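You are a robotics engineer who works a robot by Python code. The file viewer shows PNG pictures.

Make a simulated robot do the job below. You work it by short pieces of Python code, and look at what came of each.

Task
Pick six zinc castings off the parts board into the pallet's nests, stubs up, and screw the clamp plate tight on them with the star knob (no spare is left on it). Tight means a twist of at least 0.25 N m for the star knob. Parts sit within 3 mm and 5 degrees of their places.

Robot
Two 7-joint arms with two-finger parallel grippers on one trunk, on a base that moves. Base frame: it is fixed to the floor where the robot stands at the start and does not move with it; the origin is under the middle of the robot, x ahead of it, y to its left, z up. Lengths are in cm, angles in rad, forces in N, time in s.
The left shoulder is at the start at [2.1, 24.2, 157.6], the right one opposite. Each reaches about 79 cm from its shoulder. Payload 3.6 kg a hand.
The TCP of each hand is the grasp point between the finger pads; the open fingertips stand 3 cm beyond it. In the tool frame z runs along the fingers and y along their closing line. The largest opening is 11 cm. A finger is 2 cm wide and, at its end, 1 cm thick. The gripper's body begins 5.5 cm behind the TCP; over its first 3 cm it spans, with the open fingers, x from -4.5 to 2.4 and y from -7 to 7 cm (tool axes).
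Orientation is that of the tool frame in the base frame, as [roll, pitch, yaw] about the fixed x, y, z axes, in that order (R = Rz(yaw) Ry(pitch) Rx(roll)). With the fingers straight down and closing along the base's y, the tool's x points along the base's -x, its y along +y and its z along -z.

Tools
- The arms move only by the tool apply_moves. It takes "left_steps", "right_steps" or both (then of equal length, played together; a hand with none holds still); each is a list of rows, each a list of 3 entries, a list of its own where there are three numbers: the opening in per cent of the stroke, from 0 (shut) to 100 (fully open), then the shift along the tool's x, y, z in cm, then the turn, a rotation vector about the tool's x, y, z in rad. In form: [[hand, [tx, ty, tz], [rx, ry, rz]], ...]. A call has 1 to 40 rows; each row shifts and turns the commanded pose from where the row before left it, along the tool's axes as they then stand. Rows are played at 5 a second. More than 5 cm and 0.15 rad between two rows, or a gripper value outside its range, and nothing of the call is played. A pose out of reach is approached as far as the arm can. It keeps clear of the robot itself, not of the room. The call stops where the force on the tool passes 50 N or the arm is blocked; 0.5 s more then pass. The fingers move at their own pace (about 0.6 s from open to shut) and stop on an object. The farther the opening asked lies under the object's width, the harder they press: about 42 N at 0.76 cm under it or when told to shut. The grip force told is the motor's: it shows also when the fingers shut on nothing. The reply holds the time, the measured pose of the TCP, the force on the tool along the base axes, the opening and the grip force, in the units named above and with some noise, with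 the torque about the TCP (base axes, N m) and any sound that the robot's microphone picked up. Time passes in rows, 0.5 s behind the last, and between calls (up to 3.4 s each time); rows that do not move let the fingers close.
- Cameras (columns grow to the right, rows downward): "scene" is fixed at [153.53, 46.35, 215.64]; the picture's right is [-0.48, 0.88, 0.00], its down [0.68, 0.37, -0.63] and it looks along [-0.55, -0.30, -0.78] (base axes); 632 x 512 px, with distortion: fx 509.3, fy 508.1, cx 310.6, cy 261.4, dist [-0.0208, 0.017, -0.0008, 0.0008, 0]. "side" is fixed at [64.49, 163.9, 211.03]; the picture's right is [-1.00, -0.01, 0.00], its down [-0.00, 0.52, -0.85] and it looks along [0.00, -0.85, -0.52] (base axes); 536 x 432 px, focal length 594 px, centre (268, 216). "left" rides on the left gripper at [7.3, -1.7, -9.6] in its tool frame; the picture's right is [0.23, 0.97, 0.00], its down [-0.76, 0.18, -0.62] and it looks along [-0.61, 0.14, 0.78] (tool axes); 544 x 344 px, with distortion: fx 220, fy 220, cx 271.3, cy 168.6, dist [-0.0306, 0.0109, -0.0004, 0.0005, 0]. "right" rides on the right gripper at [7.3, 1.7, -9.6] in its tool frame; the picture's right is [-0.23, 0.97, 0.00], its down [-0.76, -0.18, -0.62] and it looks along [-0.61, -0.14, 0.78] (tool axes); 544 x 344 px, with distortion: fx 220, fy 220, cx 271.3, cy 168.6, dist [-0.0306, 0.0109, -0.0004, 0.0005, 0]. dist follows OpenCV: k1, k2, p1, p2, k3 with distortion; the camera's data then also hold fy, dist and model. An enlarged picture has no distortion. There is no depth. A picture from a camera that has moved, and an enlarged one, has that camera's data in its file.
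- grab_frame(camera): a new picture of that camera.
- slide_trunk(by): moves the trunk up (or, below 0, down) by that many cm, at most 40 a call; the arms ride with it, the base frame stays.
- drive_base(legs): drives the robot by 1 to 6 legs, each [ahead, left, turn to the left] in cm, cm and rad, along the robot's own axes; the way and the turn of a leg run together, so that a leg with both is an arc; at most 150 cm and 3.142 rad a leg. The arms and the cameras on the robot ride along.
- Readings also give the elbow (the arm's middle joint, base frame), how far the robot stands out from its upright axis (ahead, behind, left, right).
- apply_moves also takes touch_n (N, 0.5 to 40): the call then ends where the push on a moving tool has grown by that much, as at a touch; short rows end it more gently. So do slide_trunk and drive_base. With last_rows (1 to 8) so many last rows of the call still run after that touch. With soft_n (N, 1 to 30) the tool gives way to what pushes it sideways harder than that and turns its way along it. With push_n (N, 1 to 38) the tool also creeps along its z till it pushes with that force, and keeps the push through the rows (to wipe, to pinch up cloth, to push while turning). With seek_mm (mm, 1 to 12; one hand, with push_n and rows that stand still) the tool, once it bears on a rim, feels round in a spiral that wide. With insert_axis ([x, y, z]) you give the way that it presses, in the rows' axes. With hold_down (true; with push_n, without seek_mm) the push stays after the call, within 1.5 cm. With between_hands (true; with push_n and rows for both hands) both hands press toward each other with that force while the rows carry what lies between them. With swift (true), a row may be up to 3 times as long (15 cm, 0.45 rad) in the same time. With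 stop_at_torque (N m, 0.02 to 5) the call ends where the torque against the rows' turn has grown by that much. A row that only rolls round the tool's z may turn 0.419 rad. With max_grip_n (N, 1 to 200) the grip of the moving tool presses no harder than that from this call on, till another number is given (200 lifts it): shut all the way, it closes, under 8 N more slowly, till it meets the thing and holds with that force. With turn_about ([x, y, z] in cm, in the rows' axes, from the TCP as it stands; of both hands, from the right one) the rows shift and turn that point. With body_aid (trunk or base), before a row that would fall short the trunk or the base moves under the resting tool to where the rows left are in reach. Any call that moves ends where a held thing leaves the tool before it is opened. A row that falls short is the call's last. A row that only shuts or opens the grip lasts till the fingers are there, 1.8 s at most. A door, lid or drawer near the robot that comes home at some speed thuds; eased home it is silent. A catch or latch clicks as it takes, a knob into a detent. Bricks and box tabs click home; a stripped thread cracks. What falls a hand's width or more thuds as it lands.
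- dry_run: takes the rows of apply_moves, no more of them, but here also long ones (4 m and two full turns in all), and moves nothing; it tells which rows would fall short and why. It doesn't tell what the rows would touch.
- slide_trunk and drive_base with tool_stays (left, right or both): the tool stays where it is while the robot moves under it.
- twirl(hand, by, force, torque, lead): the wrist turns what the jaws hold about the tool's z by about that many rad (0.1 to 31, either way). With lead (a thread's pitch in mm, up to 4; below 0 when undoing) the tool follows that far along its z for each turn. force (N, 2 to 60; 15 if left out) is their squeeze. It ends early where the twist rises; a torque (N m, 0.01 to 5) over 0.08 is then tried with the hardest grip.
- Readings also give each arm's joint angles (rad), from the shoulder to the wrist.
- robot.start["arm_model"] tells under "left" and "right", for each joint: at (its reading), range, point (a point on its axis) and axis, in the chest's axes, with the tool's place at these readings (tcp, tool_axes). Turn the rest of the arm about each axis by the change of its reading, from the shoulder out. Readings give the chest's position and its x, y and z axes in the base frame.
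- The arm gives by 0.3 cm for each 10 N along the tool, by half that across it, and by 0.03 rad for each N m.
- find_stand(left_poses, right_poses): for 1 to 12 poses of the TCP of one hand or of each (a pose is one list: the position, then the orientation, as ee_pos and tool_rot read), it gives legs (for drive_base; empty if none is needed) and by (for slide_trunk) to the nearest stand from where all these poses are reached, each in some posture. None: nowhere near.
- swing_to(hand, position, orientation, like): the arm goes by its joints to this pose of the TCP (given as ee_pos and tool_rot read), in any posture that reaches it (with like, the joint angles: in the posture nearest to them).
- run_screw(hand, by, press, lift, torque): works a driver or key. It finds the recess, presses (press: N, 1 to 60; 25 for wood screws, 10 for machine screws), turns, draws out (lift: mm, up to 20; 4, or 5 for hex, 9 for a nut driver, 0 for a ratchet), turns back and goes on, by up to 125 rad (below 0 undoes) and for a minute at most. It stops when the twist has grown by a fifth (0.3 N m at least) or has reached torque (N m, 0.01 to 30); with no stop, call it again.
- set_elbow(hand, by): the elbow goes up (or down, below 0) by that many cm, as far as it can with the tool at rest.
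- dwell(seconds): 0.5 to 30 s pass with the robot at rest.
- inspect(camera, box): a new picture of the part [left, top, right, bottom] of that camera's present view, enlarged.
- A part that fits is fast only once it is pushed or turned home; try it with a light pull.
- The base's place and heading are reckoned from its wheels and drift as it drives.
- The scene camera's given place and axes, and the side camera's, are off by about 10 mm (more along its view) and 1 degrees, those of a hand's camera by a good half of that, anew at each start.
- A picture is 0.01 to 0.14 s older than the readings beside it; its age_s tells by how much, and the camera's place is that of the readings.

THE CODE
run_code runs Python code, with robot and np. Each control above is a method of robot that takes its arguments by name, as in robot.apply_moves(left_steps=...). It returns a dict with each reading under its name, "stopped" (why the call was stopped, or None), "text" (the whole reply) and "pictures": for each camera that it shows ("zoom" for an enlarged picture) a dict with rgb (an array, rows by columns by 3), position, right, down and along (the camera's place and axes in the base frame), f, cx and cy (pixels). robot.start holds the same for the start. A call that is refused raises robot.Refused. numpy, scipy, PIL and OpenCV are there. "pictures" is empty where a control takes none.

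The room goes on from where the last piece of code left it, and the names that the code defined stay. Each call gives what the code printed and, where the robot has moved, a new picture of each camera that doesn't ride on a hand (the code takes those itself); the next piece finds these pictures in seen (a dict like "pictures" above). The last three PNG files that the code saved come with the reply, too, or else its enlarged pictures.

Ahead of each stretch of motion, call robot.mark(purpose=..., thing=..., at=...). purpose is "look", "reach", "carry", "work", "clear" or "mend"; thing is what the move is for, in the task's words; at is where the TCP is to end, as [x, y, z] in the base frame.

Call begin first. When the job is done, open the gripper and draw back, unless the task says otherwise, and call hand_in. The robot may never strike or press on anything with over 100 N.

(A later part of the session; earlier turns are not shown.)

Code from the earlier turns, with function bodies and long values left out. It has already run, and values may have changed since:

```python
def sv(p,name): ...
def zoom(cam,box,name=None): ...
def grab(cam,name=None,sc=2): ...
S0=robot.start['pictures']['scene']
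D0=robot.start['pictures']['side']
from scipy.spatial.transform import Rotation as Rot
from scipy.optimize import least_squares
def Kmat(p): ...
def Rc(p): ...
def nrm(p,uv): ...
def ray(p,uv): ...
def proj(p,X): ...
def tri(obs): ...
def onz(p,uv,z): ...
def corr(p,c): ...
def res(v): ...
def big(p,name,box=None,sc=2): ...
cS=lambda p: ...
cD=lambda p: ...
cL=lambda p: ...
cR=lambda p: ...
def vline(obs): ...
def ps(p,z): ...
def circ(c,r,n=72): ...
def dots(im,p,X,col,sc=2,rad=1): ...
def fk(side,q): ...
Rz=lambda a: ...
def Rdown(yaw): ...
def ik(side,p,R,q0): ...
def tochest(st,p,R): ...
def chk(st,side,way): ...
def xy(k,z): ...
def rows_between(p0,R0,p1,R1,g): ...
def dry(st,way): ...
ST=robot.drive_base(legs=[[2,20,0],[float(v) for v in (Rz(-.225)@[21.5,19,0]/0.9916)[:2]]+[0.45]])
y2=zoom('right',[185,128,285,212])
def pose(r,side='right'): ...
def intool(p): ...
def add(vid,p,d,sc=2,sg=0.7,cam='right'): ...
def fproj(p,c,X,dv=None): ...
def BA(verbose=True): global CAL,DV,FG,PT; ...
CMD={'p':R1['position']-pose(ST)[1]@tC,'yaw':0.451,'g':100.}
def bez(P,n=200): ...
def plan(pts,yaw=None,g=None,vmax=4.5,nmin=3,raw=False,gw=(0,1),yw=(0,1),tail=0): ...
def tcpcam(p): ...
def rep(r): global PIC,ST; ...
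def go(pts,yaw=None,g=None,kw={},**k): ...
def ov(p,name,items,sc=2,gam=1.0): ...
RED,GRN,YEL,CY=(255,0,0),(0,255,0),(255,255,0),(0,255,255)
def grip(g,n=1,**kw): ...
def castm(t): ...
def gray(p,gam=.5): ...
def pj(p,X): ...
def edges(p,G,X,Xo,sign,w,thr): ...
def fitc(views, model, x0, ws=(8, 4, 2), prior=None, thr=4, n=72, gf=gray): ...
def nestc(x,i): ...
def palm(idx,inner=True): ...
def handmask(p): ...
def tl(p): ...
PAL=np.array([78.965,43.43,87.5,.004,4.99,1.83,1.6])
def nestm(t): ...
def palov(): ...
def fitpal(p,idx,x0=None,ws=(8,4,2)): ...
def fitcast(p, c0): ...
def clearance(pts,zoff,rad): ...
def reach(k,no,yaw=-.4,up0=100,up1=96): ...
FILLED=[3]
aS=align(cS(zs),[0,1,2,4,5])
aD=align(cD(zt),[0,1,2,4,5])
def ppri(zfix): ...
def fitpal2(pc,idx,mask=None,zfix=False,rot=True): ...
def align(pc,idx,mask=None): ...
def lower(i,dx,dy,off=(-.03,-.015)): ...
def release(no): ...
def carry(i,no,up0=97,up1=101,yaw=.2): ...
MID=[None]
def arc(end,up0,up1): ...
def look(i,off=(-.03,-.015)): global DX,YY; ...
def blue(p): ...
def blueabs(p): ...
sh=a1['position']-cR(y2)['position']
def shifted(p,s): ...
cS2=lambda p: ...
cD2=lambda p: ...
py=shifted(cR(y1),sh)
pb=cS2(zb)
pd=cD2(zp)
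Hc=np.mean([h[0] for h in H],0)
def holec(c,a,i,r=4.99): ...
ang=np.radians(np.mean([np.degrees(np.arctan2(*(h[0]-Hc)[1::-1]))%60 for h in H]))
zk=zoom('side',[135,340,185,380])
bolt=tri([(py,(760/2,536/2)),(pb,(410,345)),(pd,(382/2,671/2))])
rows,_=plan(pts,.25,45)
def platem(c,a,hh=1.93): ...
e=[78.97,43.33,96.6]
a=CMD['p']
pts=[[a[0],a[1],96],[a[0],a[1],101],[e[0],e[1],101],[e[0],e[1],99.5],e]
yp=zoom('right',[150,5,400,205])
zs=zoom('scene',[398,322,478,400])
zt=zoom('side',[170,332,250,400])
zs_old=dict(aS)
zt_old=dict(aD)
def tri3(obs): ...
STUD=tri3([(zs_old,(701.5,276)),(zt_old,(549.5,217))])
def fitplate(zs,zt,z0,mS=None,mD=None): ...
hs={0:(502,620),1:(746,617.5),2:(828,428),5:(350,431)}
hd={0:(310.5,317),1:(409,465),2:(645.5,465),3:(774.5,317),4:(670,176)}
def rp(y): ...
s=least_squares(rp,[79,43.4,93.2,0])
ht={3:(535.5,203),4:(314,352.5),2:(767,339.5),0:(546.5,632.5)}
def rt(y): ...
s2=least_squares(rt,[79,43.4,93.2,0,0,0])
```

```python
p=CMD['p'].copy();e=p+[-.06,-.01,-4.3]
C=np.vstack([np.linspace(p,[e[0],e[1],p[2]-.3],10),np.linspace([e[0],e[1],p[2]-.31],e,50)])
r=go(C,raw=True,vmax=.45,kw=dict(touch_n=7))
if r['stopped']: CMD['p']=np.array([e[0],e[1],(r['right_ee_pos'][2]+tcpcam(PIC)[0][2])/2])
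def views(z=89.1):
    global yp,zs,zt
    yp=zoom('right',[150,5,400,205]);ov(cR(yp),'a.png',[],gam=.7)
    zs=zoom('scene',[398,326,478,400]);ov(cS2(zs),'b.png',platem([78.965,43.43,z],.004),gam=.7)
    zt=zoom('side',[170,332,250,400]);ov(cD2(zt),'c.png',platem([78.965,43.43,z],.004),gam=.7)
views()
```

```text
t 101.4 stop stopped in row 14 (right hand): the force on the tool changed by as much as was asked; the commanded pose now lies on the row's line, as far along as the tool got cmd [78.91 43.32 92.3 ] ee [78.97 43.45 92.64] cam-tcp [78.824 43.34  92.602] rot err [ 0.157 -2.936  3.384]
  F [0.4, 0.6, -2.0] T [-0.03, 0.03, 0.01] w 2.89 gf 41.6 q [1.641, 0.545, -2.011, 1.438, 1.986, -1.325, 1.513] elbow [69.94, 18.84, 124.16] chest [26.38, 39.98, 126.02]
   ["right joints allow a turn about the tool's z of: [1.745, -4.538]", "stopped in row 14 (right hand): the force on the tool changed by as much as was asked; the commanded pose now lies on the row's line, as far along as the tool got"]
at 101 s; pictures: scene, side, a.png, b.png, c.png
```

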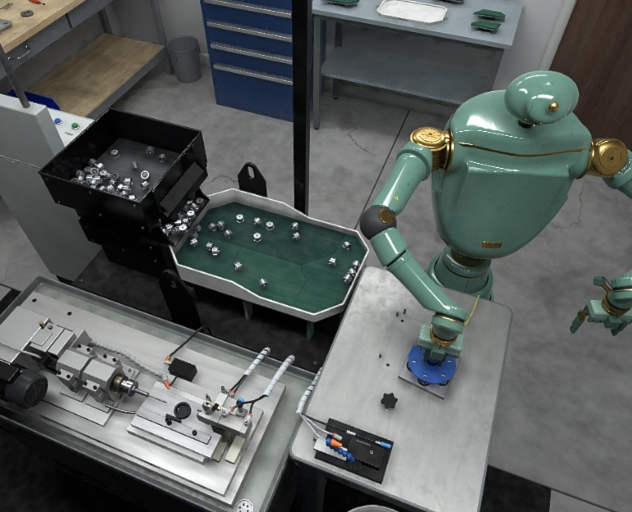

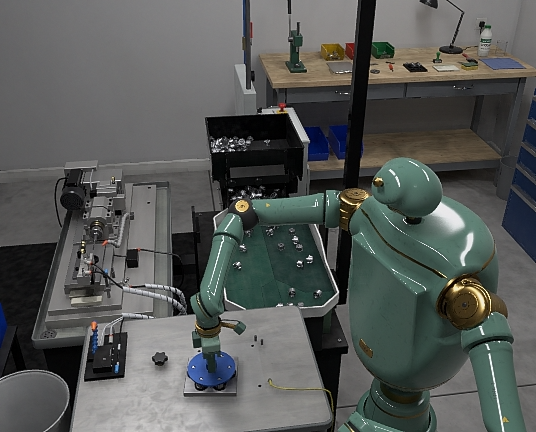

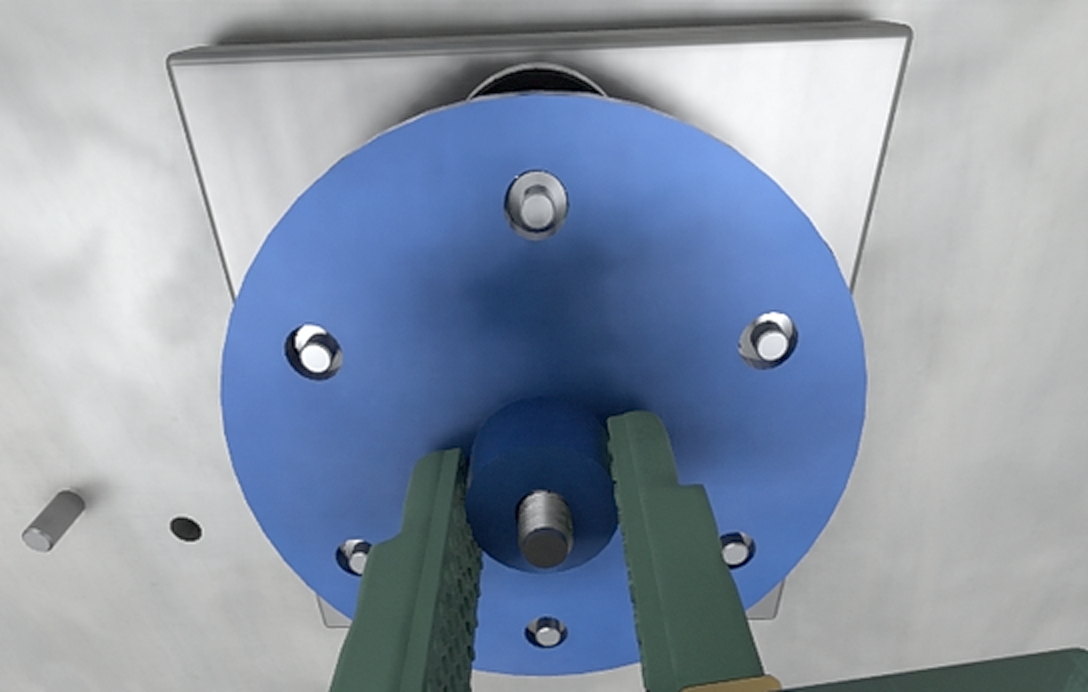

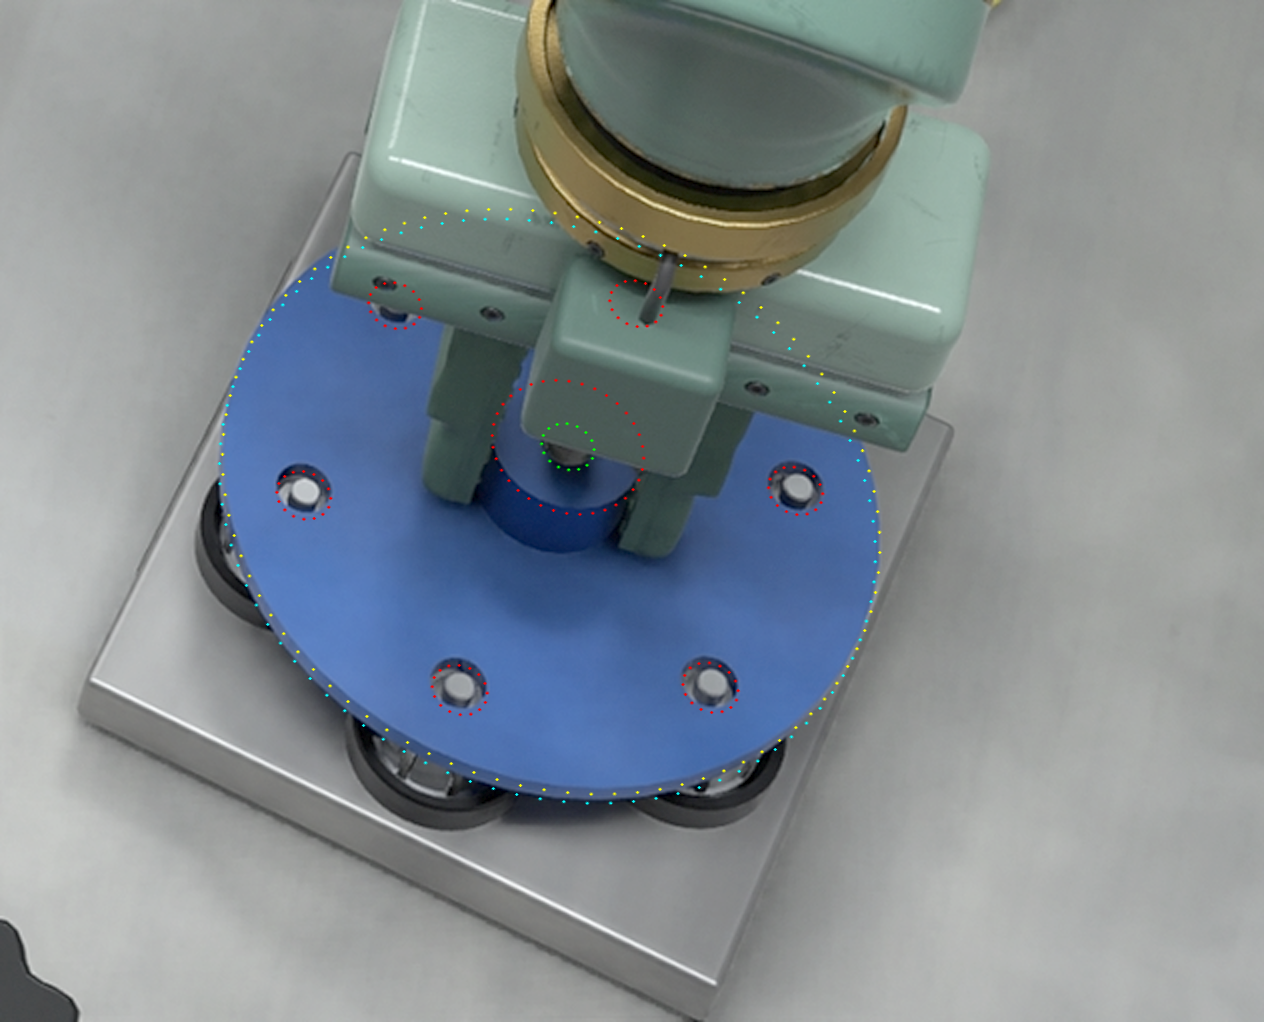

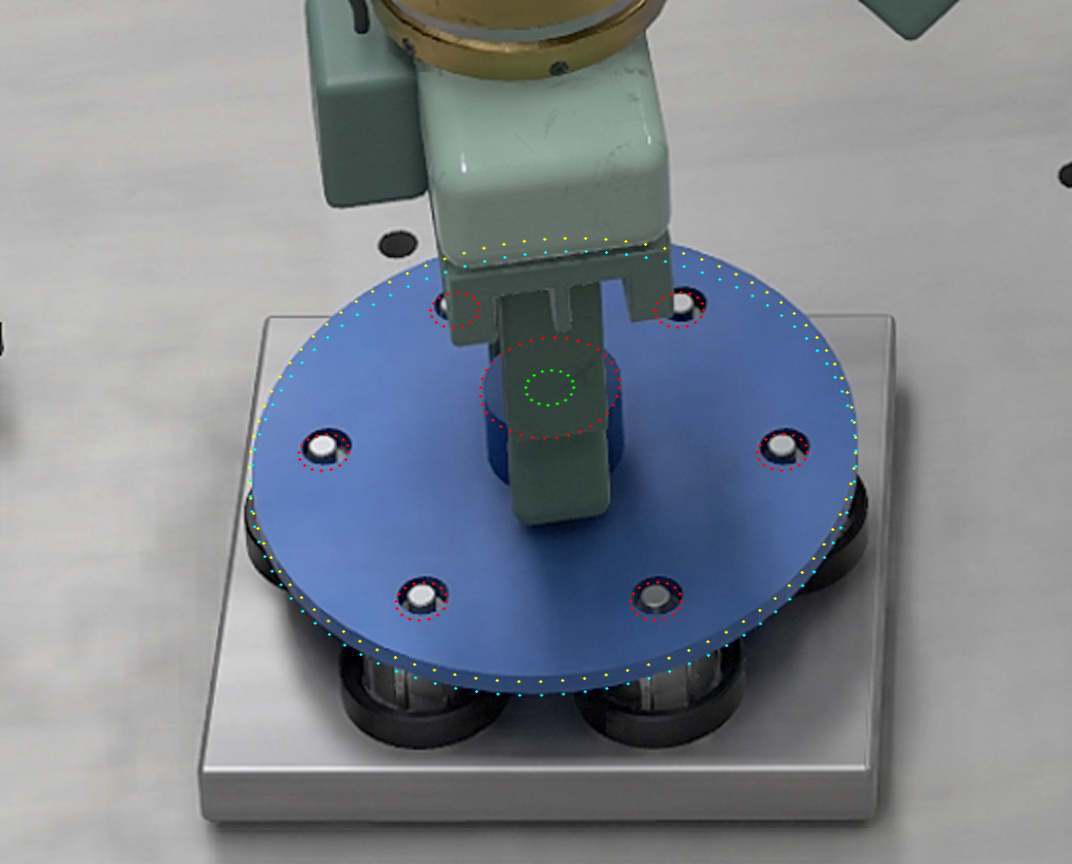

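```python
zk2=zoom('scene',[368,384,410,418])
def star(c,a,R=2.2,dr=.28,n=120):
    t=np.linspace(0,2*np.pi,n,endpoint=False);r=R-dr+dr*np.cos(6*(t-a));return np.c_[c[0]+r*np.cos(t),c[1]+r*np.sin(t),np.full(n,c[2])]
KN=tri3([(cD2(zk),(533,362)),(shifted(cR(y2),sh),(343.5,611))]);print(KN)
tips=[onz(cD2(zk),np.array(u)/2,KN[2]) for u in [(368,376),(446,470),(596,462),(692,353),(624,262),(466,266)]]
print([np.round([np.hypot(*(t-KN)[:2]),np.degrees(np.arctan2(*(t-KN)[1::-1]))],2) for t in tips])
def knobm(c,a): 
    c=np.array(c);return [(star(c,a,2.15),RED),(star(c-[0,0,1.2],a,2.2),YEL),(circ([c[0],c[1],c[2]-2.45],1.0,36),GRN)]
ov(cD2(zk),'a.png',knobm(KN,.07),gam=.5);ov(cS2(zk2),'b.png',knobm(KN,.07),gam=.5)
e=[94.2,37.5,88.9]
rows,_=plan(arc(e,99,96),.07,55);print(robot.dry_run(right_steps=rows)['text'])
print(robot.find_stand(right_poses=[e+[np.pi,0,np.pi+.07],[94.2,37.5,97,np.pi,0,np.pi+.07],[79,43.4,98,np.pi,0,np.pi+.07]])['text'])
print(ST['text'])
```

```text
[94.163 37.703 87.498]
[array([2.19, 5.66]), array([ 2.13, 65.65]), array([  2.09, 121.08]), array([   2.08, -173.82]), array([   2.14, -115.36]), array([  2.2 , -57.04])]
right hand would fall short: row 8 (row 8: the arm is stretched; short by 1.7 cm and 0.0 rad; the last pose is in reach with the trunk moved by -15.0 cm; with body_aid the robot looks for a place from which the rows are in reach)
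legs: [[0.0, 0.0, 0.262]]
by: -20.0
t: 101.4
left_ee_pos: [44.32, 81.22, 89.6]
left_tool_rot: [3.141, -0.001, -2.689]
left_force: [0.0, 0.2, 0.0]
left_wrist_torque: [0.02, 0.03, -0.05]
left_gripper_width: 11.0
left_grasp_force: 0.1
left_joint angles: [0.75, 1.045, -1.056, 2.021, 1.62, -1.787, 1.442]
left_elbow: [17.35, 90.8, 112.71]
right_ee_pos: [78.97, 43.45, 92.64]
right_tool_rot: [-3.14, 0.002, -2.944]
right_force: [0.4, 0.6, -2.0]
right_wrist_torque: [-0.03, 0.03, 0.01]
right_gripper_width: 2.89
right_grasp_force: 41.6
right_joint angles: [1.641, 0.545, -2.011, 1.438, 1.986, -1.325, 1.513]
right_elbow: [69.94, 18.84, 124.16]
right joints allow a turn about the tool's z of: [1.745, -4.538]
trunk travel left (down, up): [-37.4, 38.9]
robot x, y, heading: [23.45, 38.48, 0.449]
stands out: [57.5, 31.6, 57.3, 45.8]
chest position: [26.38, 39.98, 126.02]
chest axes: [[0.8965, 0.4338, -0.0901], [-0.4356, 0.9002, -0.0001], [0.0811, 0.0393, 0.9959]]
stopped in row 14 (right hand): the force on the tool changed by as much as was asked; the commanded pose now lies on the row's line, as far along as the tool got
at 101 s; pictures: scene, side, a.png, b.png
```

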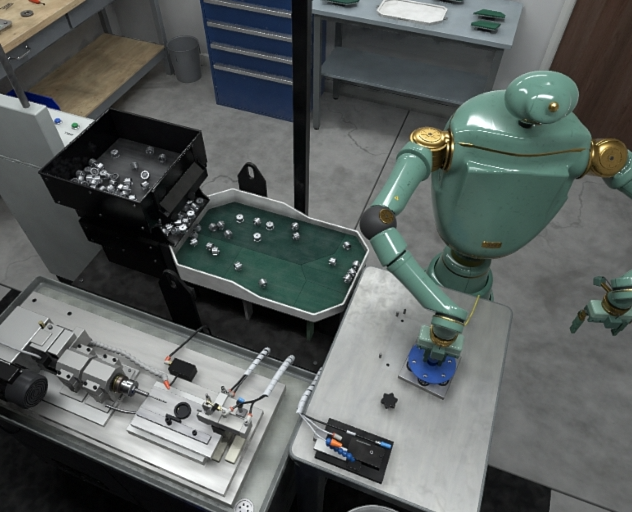

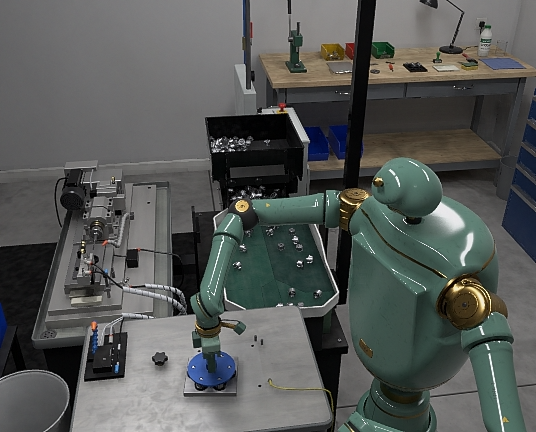

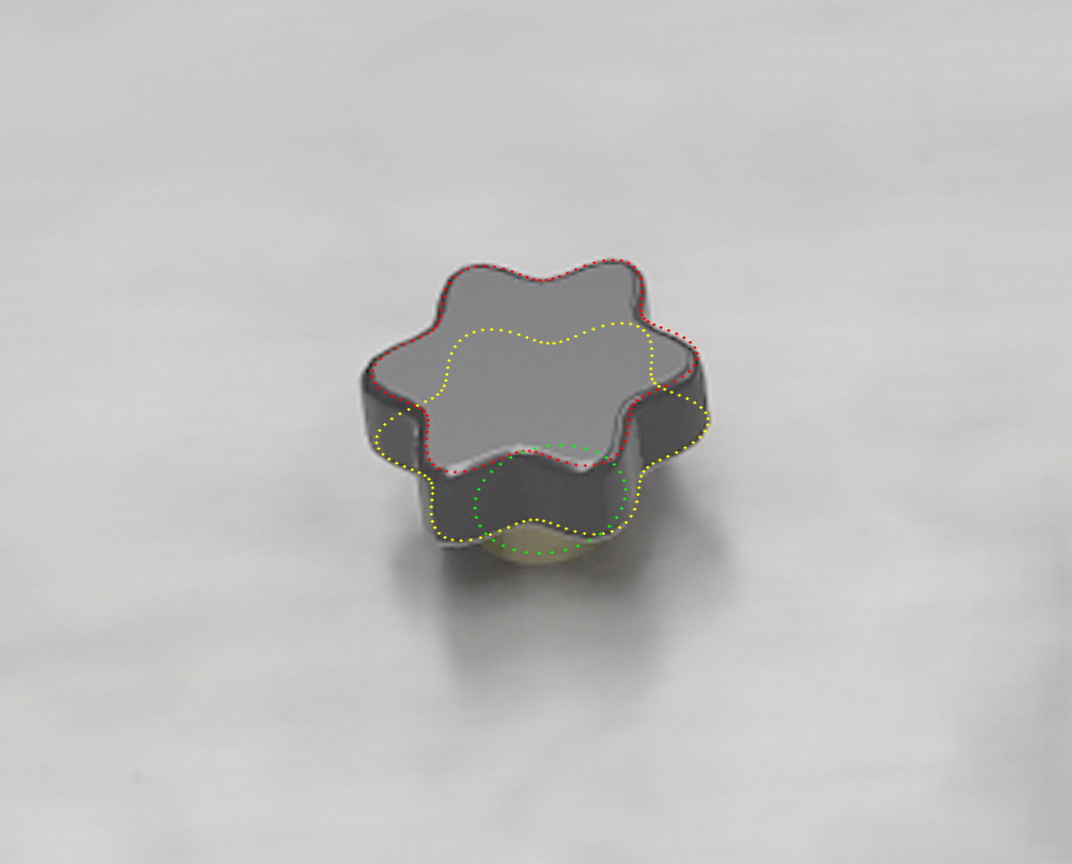

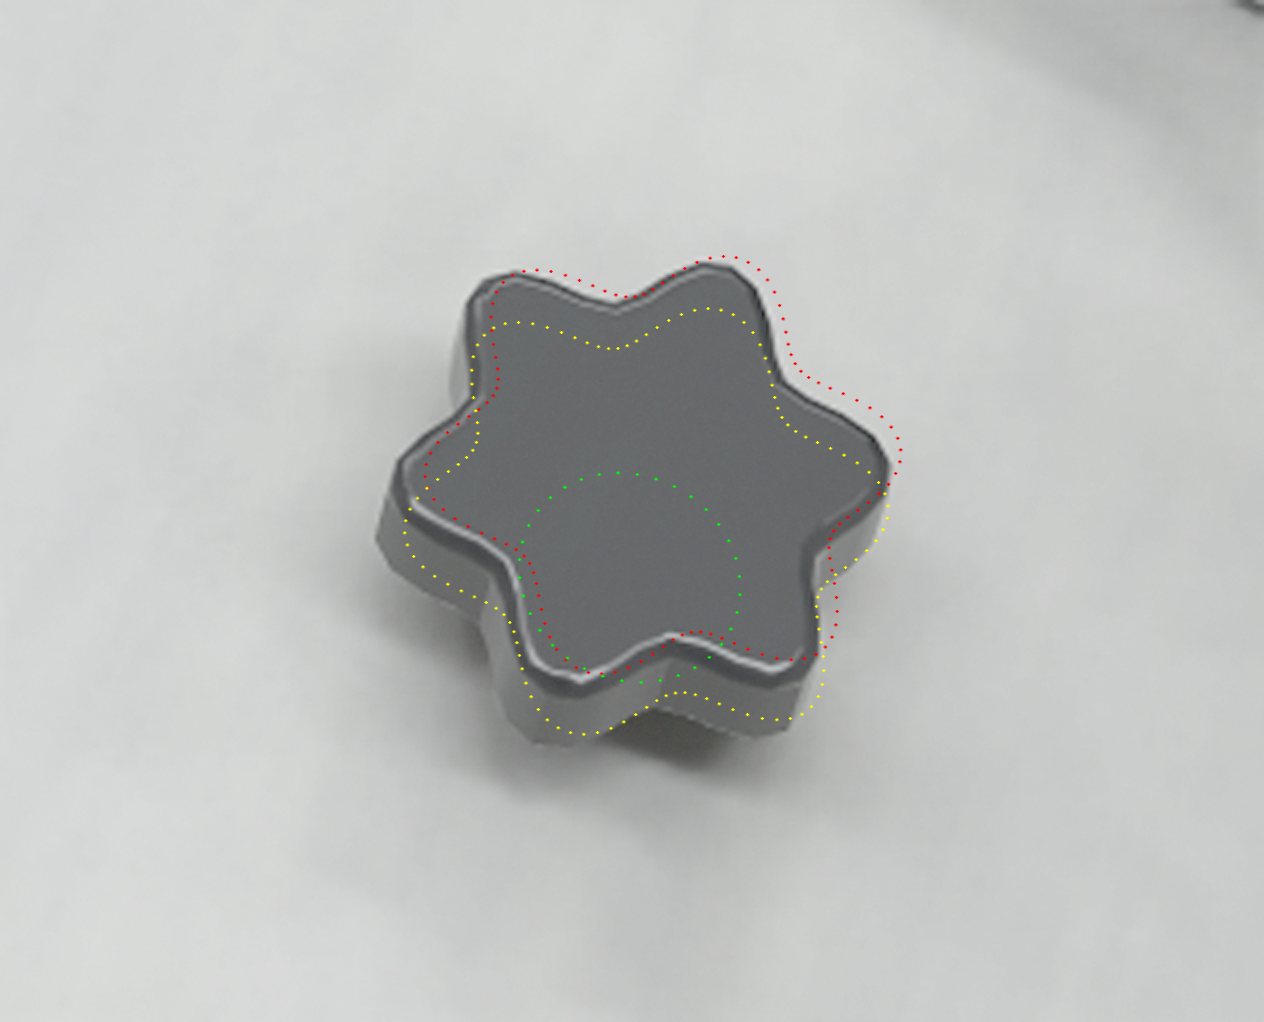

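```python
KN=tri3([(cD2(zk),(530,362)),(cS2(zk2),(645,472))]);print(KN)
print('nozzle',tri([(cS2(S0),(329,441)),(cD2(D0),(94,326))]),tri([(cS2(S0),(352,459)),(cD2(D0),(96,357))]))
p=CMD['p'];robot.mark(purpose='clear',thing='clamp plate',at=[float(v) for v in p])
grip(45)
robot.mark(purpose='reach',thing='star knob',at=[94.2,37.55,88.9])
a=CMD['p'];go([[a[0],a[1],99],[a[0]+3,a[1]-1,101],[93.5,37.3,100.7]],yaw=2.19,g=56,yw=(0,1))
print(ST['chest axes'])
```

```text
[94.261 37.584 87.408]
nozzle (array([113.96,  29.71,  92.25]), [0.34, 0.34]) (array([112.89,  35.89,  85.82]), [0.22, 0.22])
t 102.0 stop None cmd [78.91  43.32  92.621] ee [78.92 43.43 92.6 ] cam-tcp [78.781 43.324 92.56 ] rot err [-0.457 -2.605  3.385]
  F [0.8, -0.3, 0.5] T [0.02, 0.02, 0.02] w 4.98 gf 0.0 q [1.639, 0.545, -2.011, 1.438, 1.984, -1.323, 1.515] elbow [69.94, 18.84, 124.16] chest [26.38, 39.98, 126.03]
   ["right joints allow a turn about the tool's z of: [1.745, -4.538]"]
t 107.2 stop None cmd [ 93.5  37.3 100.7] ee [ 93.43  37.42 100.73] cam-tcp [ 93.351  37.355 100.726] rot err [-6.517  3.781 -0.271]
  F [0.1, 0.5, 0.8] T [-0.01, 0.0, -0.01] w 6.17 gf 0.1 q [1.55, 0.475, -1.562, 0.726, 2.089, -1.778, -0.93] elbow [69.93, 21.16, 123.03] chest [26.44, 40.01, 126.07]
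   ["right joints allow a turn about the tool's z of: [4.189, -2.094]"]
[[0.8965, 0.4337, -0.09], [-0.4355, 0.9002, -0.0001], [0.0809, 0.0393, 0.9959]]
at 107 s; pictures: scene, side
```

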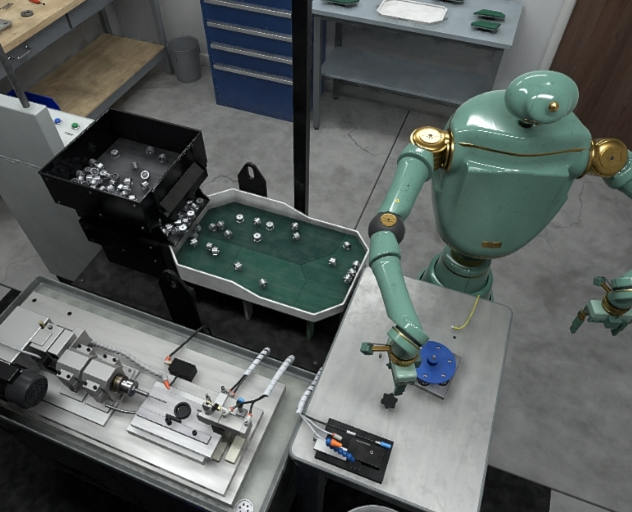

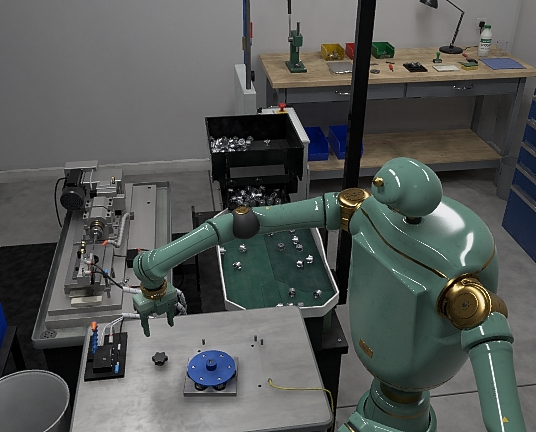

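```python
yq0=zoom('right',[100,30,360,215])
r=robot.slide_trunk(by=-9);CMD['p'][2]-=9;rep(r);print(r['chest axes'],r['left_ee_pos'])
def knobm(c,a): 
    c=np.array(c);return [(star(c,a,2.17,.3),RED),(star(c-[0,0,1.2],a,2.25,.3),YEL),(circ([c[0],c[1],c[2]-2.45],1.1,36),GRN)]
yq=zoom('right',[200,80,350,200]);ov(cR(yq),'a.png',knobm(KN,.096),gam=.5)
ov(cR(yq0),'b.png',knobm(KN,.096)+platem([78.965,43.43,89.1],.004),gam=.6)
zt=zoom('side',[175,340,245,398]);ov(cD2(zt),'c.png',platem([78.965,43.43,89.1],.004),gam=.7)
```

```text
t 108.9 stop None cmd [93.5 37.3 91.7] ee [93.43 37.37 91.86] cam-tcp [93.305 37.368 91.757] rot err [-3.585  0.533 -2.146]
  F [0.4, -0.2, 0.3] T [0.02, -0.01, -0.01] w 6.17 gf 0.0 q [1.398, 0.562, -1.059, 1.0, 1.854, -2.075, -0.691] elbow [71.22, 18.86, 108.85] chest [28.72, 41.25, 116.98]
[[0.8881, 0.4297, -0.1632], [-0.4355, 0.9002, 0.0], [0.1468, 0.0711, 0.9866]] [44.3, 81.37, 80.79]
at 109 s; pictures: scene, side, a.png, b.png, c.png
```

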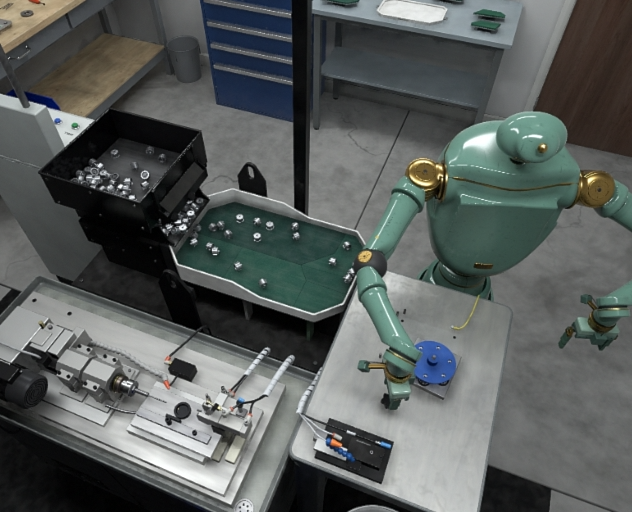

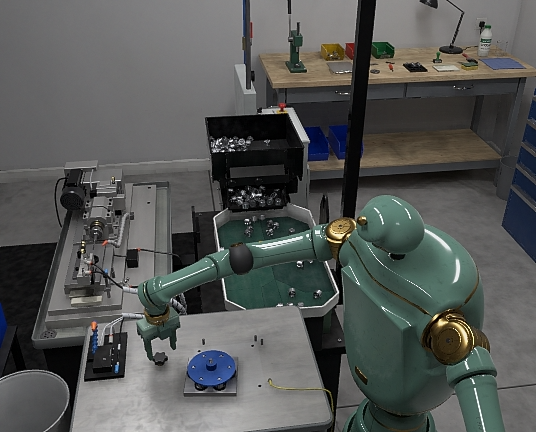

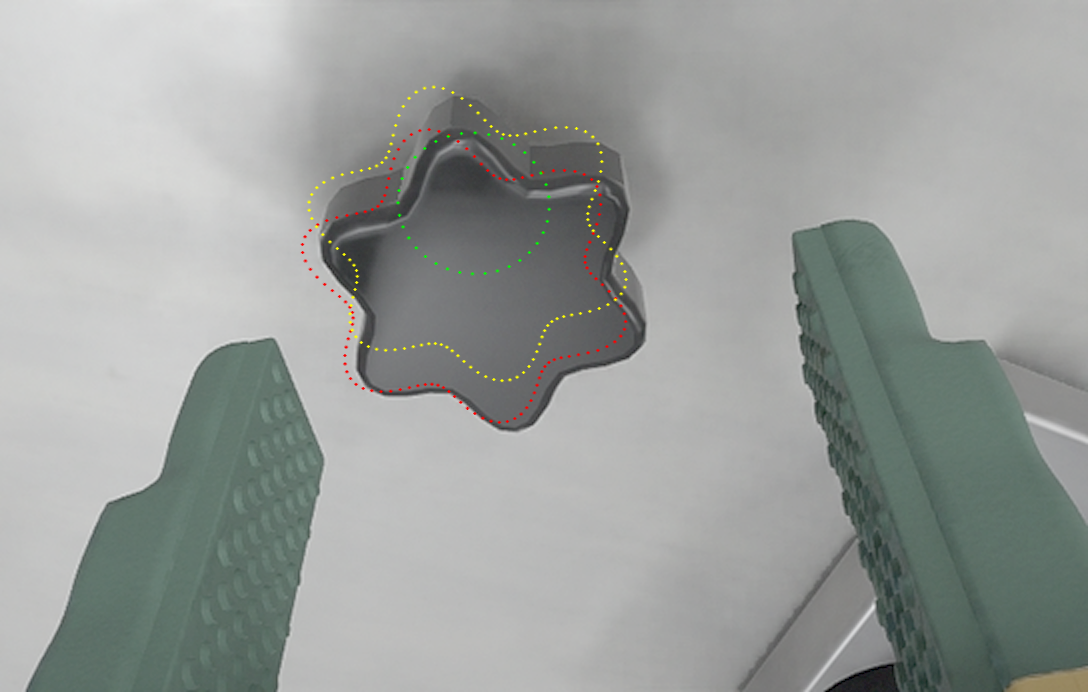

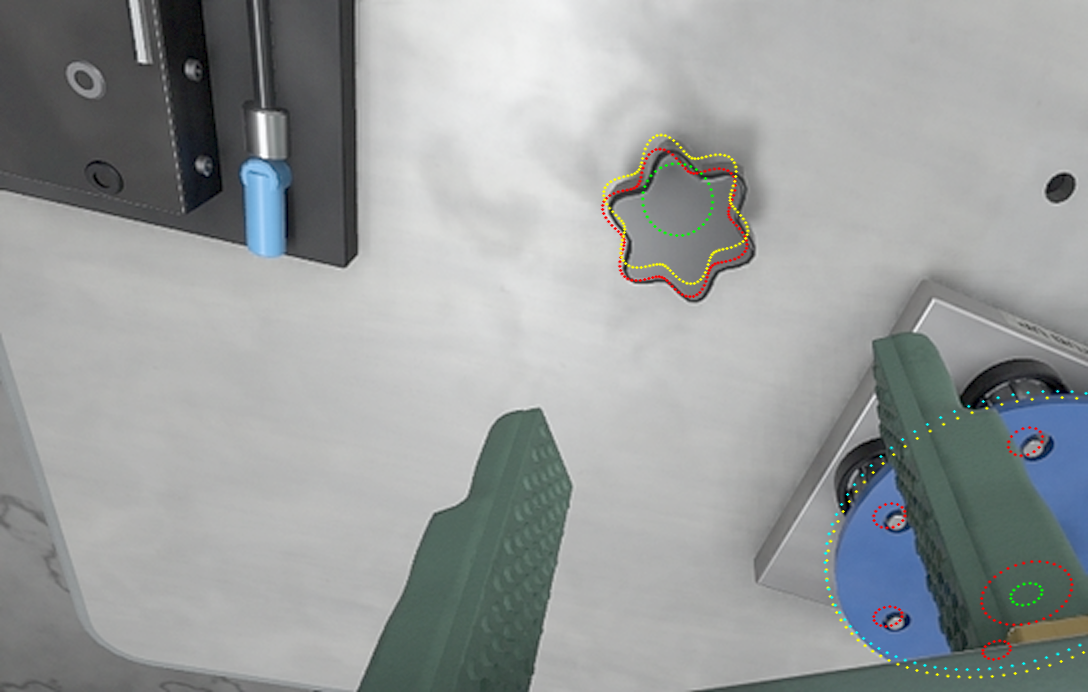

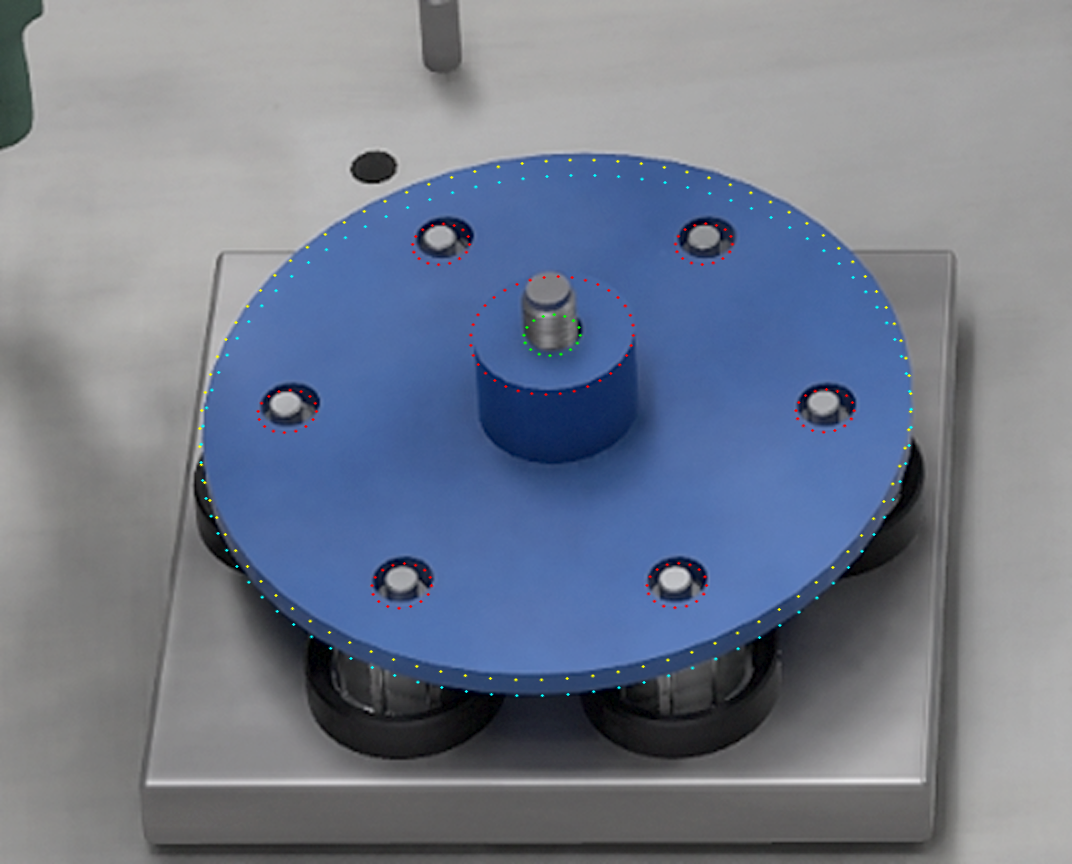

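```python
def fitstar(p,tips,vals,z,x0):
    T=np.array([onz(p,(np.array(u)+.25)/2,z) for u in tips]);V=np.array([onz(p,(np.array(u)+.25)/2,z) for u in vals])
    c=(T.mean(0)+V.mean(0))/2;d=(T-c)@[1,1j,0];v=(V-c)@[1,1j,0]
    print(c,'R',abs(d).round(2),abs(v).round(2),'ang',np.angle((d**6).sum())/6,np.angle(-(v**6).sum())/6);return c
KN2=fitstar(cR(yq),[(460,146),(610,196),(636,338),(513,424),(373,382),(335,243)],[(528,196),(600,276),(560,370),(449,388),(376,313),(408,220)],87.41,KN)
print(tcpcam(yq)[0],KN2-tcpcam(yq)[0])
```

```text
[93.97  37.589 87.41 ] R [2.05 2.08 2.08 2.07 2.09 2.06] [1.48 1.49 1.5  1.55 1.5  1.44] ang 0.044574039018664635 0.04726383589457985
[93.305 37.368 91.757] [ 0.665  0.22  -4.347]
at 109 s; pictures: none, as the robot has not moved
```

```python
go([[94.17,37.52,91],[94.17,37.52,90.3],[94.17,37.52,88.85]],yaw=2.145,vmax=1.5)
yq=zoom('right',[200,85,350,205]);t,R=tcpcam(yq);ov(cR(yq),'a.png',knobm(t+R@[0,0,1.5],.05),gam=.5)
```

```text
t 110.0 stop None cmd [94.17 37.52 88.85] ee [94.08 37.54 88.85] cam-tcp [94.117 37.56  88.782] rot err [-1.716  1.532  4.07 ]
  F [-0.4, 0.2, 0.8] T [0.01, 0.0, 0.02] w 6.17 gf 0.0 q [1.367, 0.517, -1.054, 0.901, 1.77, -1.981, -0.752] elbow [71.09, 20.19, 107.84] chest [28.74, 41.14, 116.99]
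   ["right joints allow a turn about the tool's z of: [3.84, -2.269]"]
at 110 s; pictures: scene, side, a.png
```

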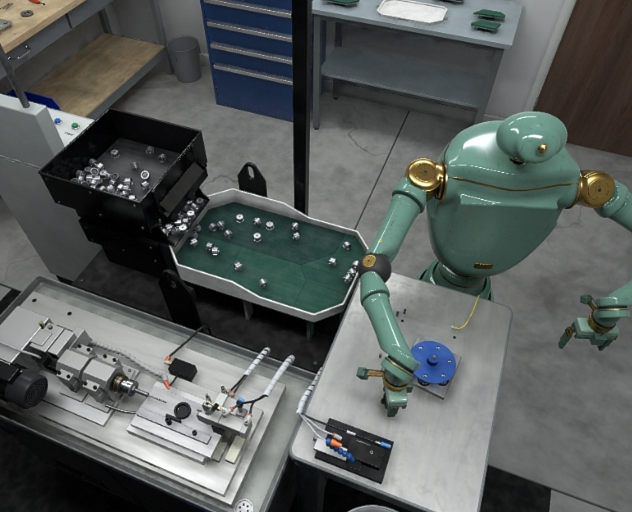

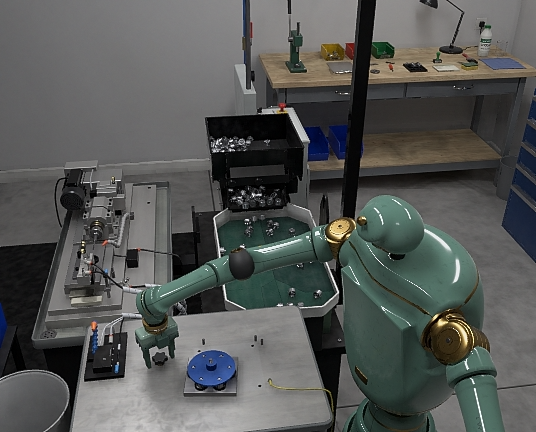

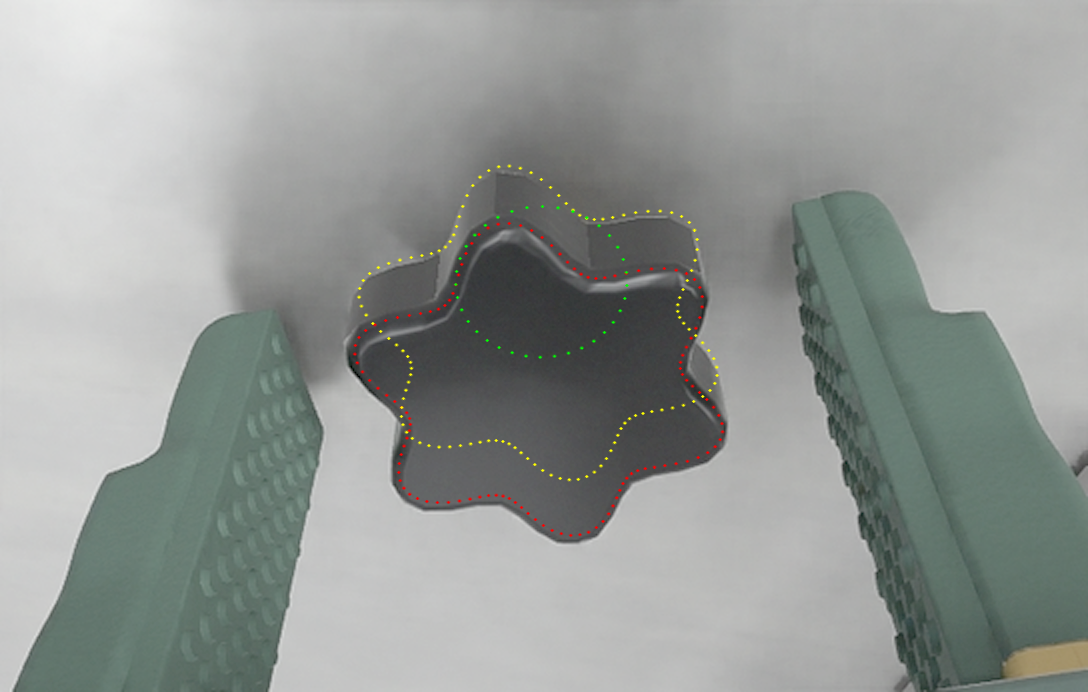

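```python
grip(0,max_grip_n=25)
yq=zoom('right',[200,85,350,205]);t,R=tcpcam(yq);ov(cR(yq),'a.png',knobm(t+R@[0,0,1.45],.05),gam=.5)
assert 3.2<ST['right_gripper_width']<4.7
robot.mark(purpose='carry',thing='star knob onto the stud',at=[78.96,43.43,96.0])
a=CMD['p'];e=[78.93,43.33,96.9]
pts=[[a[0],a[1],96],[a[0]-1,a[1],100],[e[0],e[1],101],[e[0],e[1],99.5],e];clearance(pts,3.95,3.3)
go(pts,yaw=4.3,yw=(.04,1),tail=1)
yq=zoom('right',[150,15,400,215]);t,R=tcpcam(yq);ov(cR(yq),'b.png',knobm(t+R@[0,0,1.45],4.3)+platem([78.94,43.42,89.22],.004),gam=.6)
zt=zoom('side',[180,325,240,385]);ov(cD2(zt),'c.png',knobm([STUD[0],STUD[1],95.4],4.3),gam=.6)
```

```text
t 111.2 stop None cmd [94.17 37.52 88.85] ee [94.09 37.5  88.88] cam-tcp [94.137 37.516 88.814] rot err [-3.257  2.619  3.893]
  F [-1.7, -0.5, 0.4] T [-0.01, 0.03, 0.0] w 3.88 gf 22.7 q [1.368, 0.515, -1.054, 0.897, 1.77, -1.983, -0.754] elbow [71.26, 20.12, 107.79] chest [28.71, 41.14, 117.0]
   ["right joints allow a turn about the tool's z of: [3.84, -2.269]"]
[('stud', 0.5), ('c3', 3.7), ('c4', 3.7), ('c5', 3.7), ('c0', 3.7), ('c2', 3.7), ('c1', 3.7), ('edge', -0.1), ('lat0', 0.06), ('lat1', 9.89)]
t 117.1 stop None cmd [78.93 43.33 96.9 ] ee [78.79 43.49 96.97] cam-tcp [78.812 43.419 96.812] rot err [-0.693  1.762 -1.257]
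  F [-0.7, 0.4, 0.1] T [-0.01, 0.0, 0.0] w 3.88 gf 21.9 q [1.333, 0.614, -1.025, 1.681, 2.203, -2.435, -1.984] elbow [70.83, 16.91, 107.56] chest [28.74, 41.15, 117.0]
   ["right joints allow a turn about the tool's z of: [5.76, -1.222]"]
at 117 s; pictures: scene, side, a.png, b.png, c.png
```

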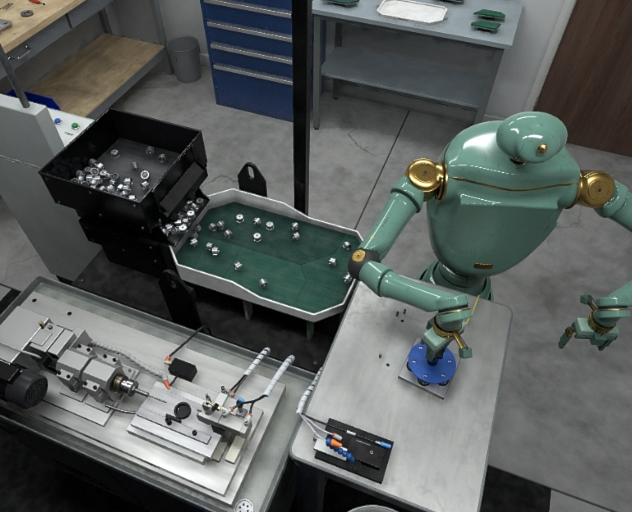

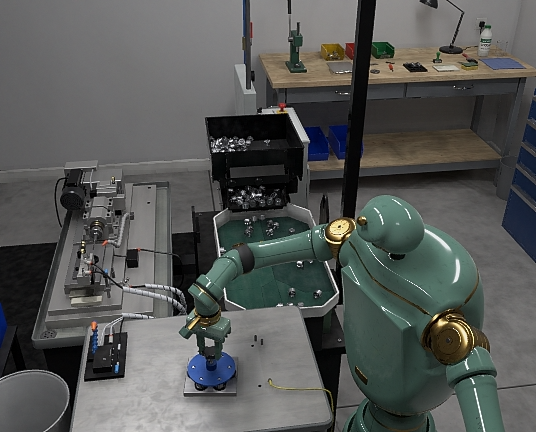

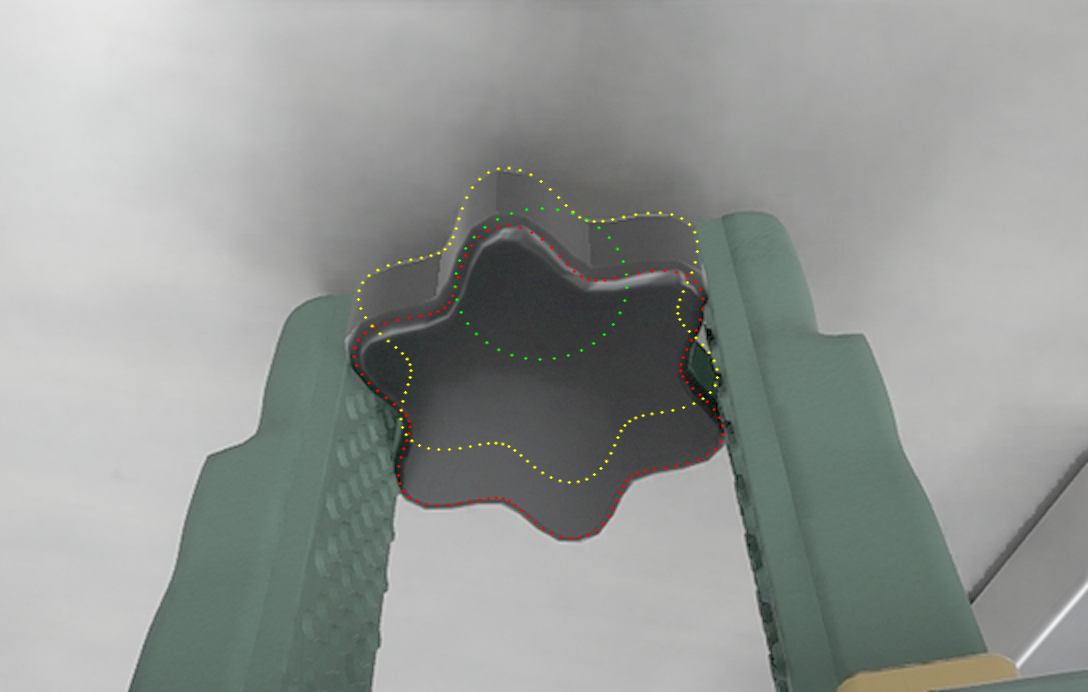

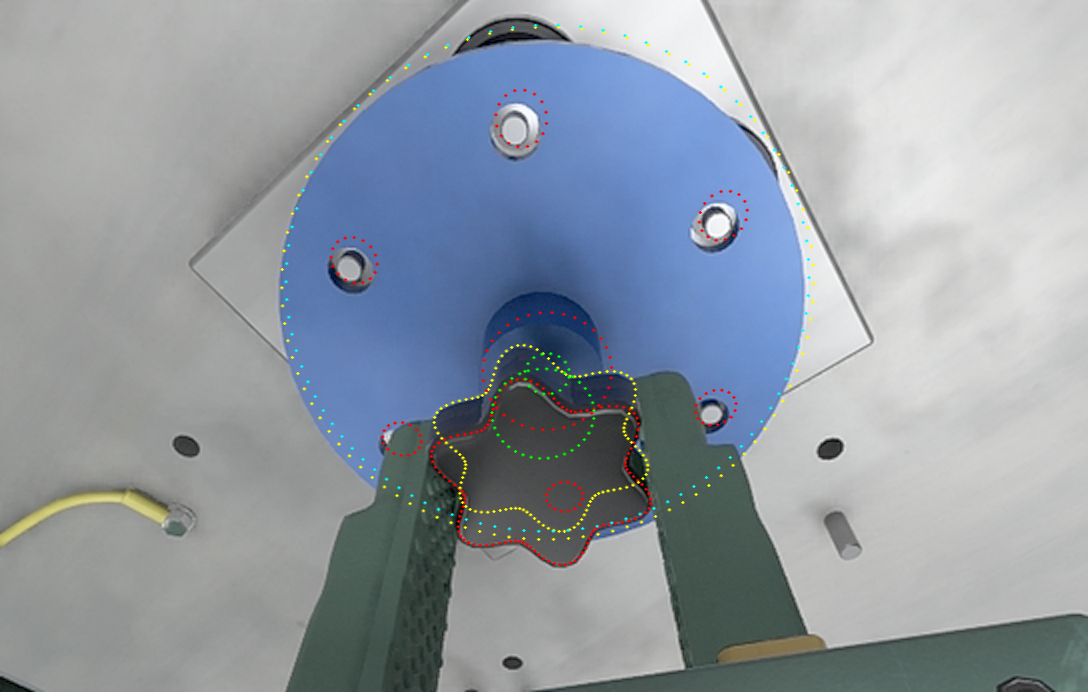

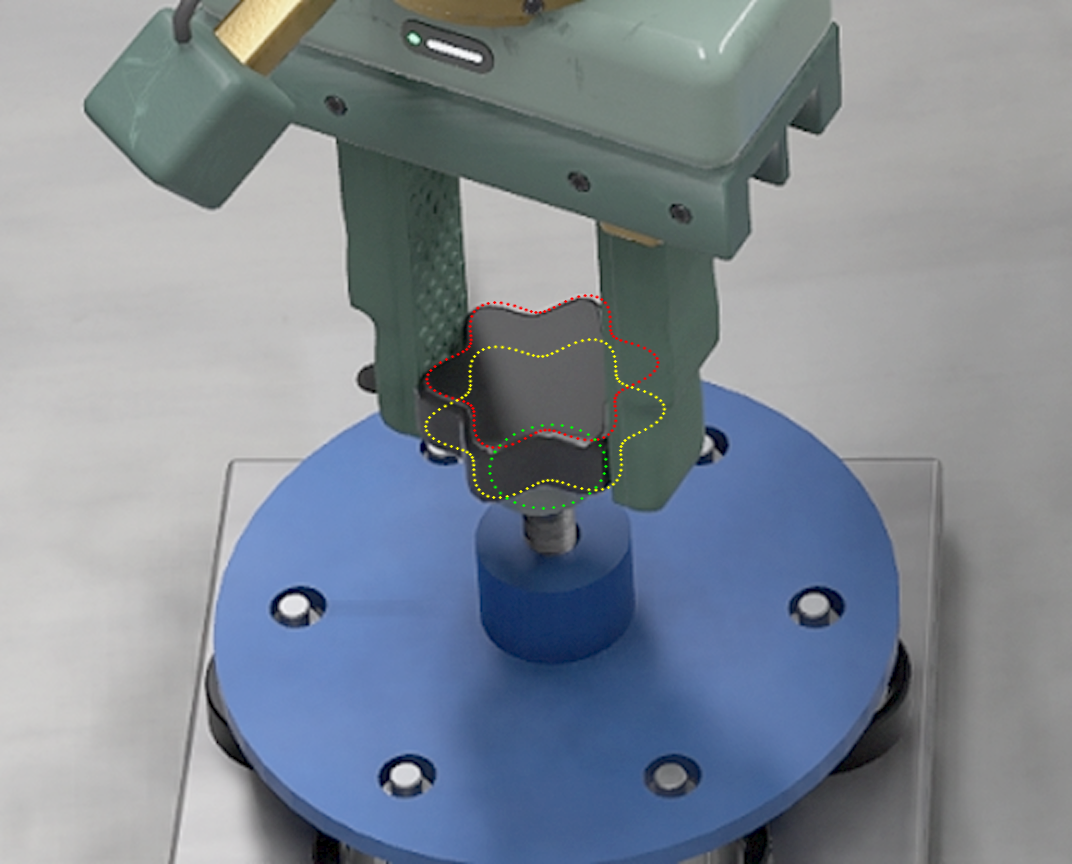

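```python
pc=cR(yq)
stubs=[(515,128),(717,223),(349,268),(711,413.5)]
def fitstubs(pc,stubs):
    M=np.array([nestc(PAL,i)+[0,0,1.8] for i in range(6)]);U=proj(pc,M)*2
    ix=[int(np.argmin(np.linalg.norm(U-s,axis=1))) for s in stubs];c0=PAL[:3]
    f=lambda y:(proj(pc,(M[ix]-c0)@Rz(y[3]).T+c0+y[:3])*2-.25-stubs).ravel()
    s=least_squares(f,[0,0,0,0]);print('pallet shift',s.x,s.fun.round(1));return s.x
y=fitstubs(pc,stubs);t,R=tcpcam(yq)
print('stud - knob base',STUD+y[:3]-(t+R@[0.01,0,3.9]))
y0=fitstubs(cR(yq0),[(1034,447),(897,522),(896,623)])
for nm,pp,yy_ in (('4.3',yq,y),('2.19',yq0,y0)):
    R=tcpcam(pp)[1];A=(R-Rdown(.2))[:2,:2];print(nm,np.linalg.solve(A,yy_[:2]))
yv=zoom('right',[200,85,350,205]);t,R=tcpcam(yv);ov(cR(yv),'a.png',knobm(t+R@[0,0,1.45],4.3)+[(circ(STUD+y[:3]-[0,0,1.07],.46,24),CY)],gam=.45)
zs=zoom('scene',[410,325,460,372]);ov(cS2(zs),'b.png',knobm([STUD[0],STUD[1],95.35],4.3),gam=.5)
zt=zoom('side',[192,340,228,372]);ov(cD2(zt),'c.png',knobm([STUD[0],STUD[1],95.35],4.3),gam=.5)
```

```text
pallet shift [-0.209 -0.067 -0.007  0.002] [-0.1 -0.4 -0.   0.2  0.2  0.2 -0.1 -0. ]
stud - knob base [-0.061 -0.06  -0.699]
pallet shift [-0.223 -0.099  0.123  0.01 ] [ 0.1 -0.  -0.1  0.2  0.  -0.2]
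4.3 [-0.116 -0.044]
2.19 [-0.102  0.104]
at 117 s; pictures: a.png, b.png, c.png
```

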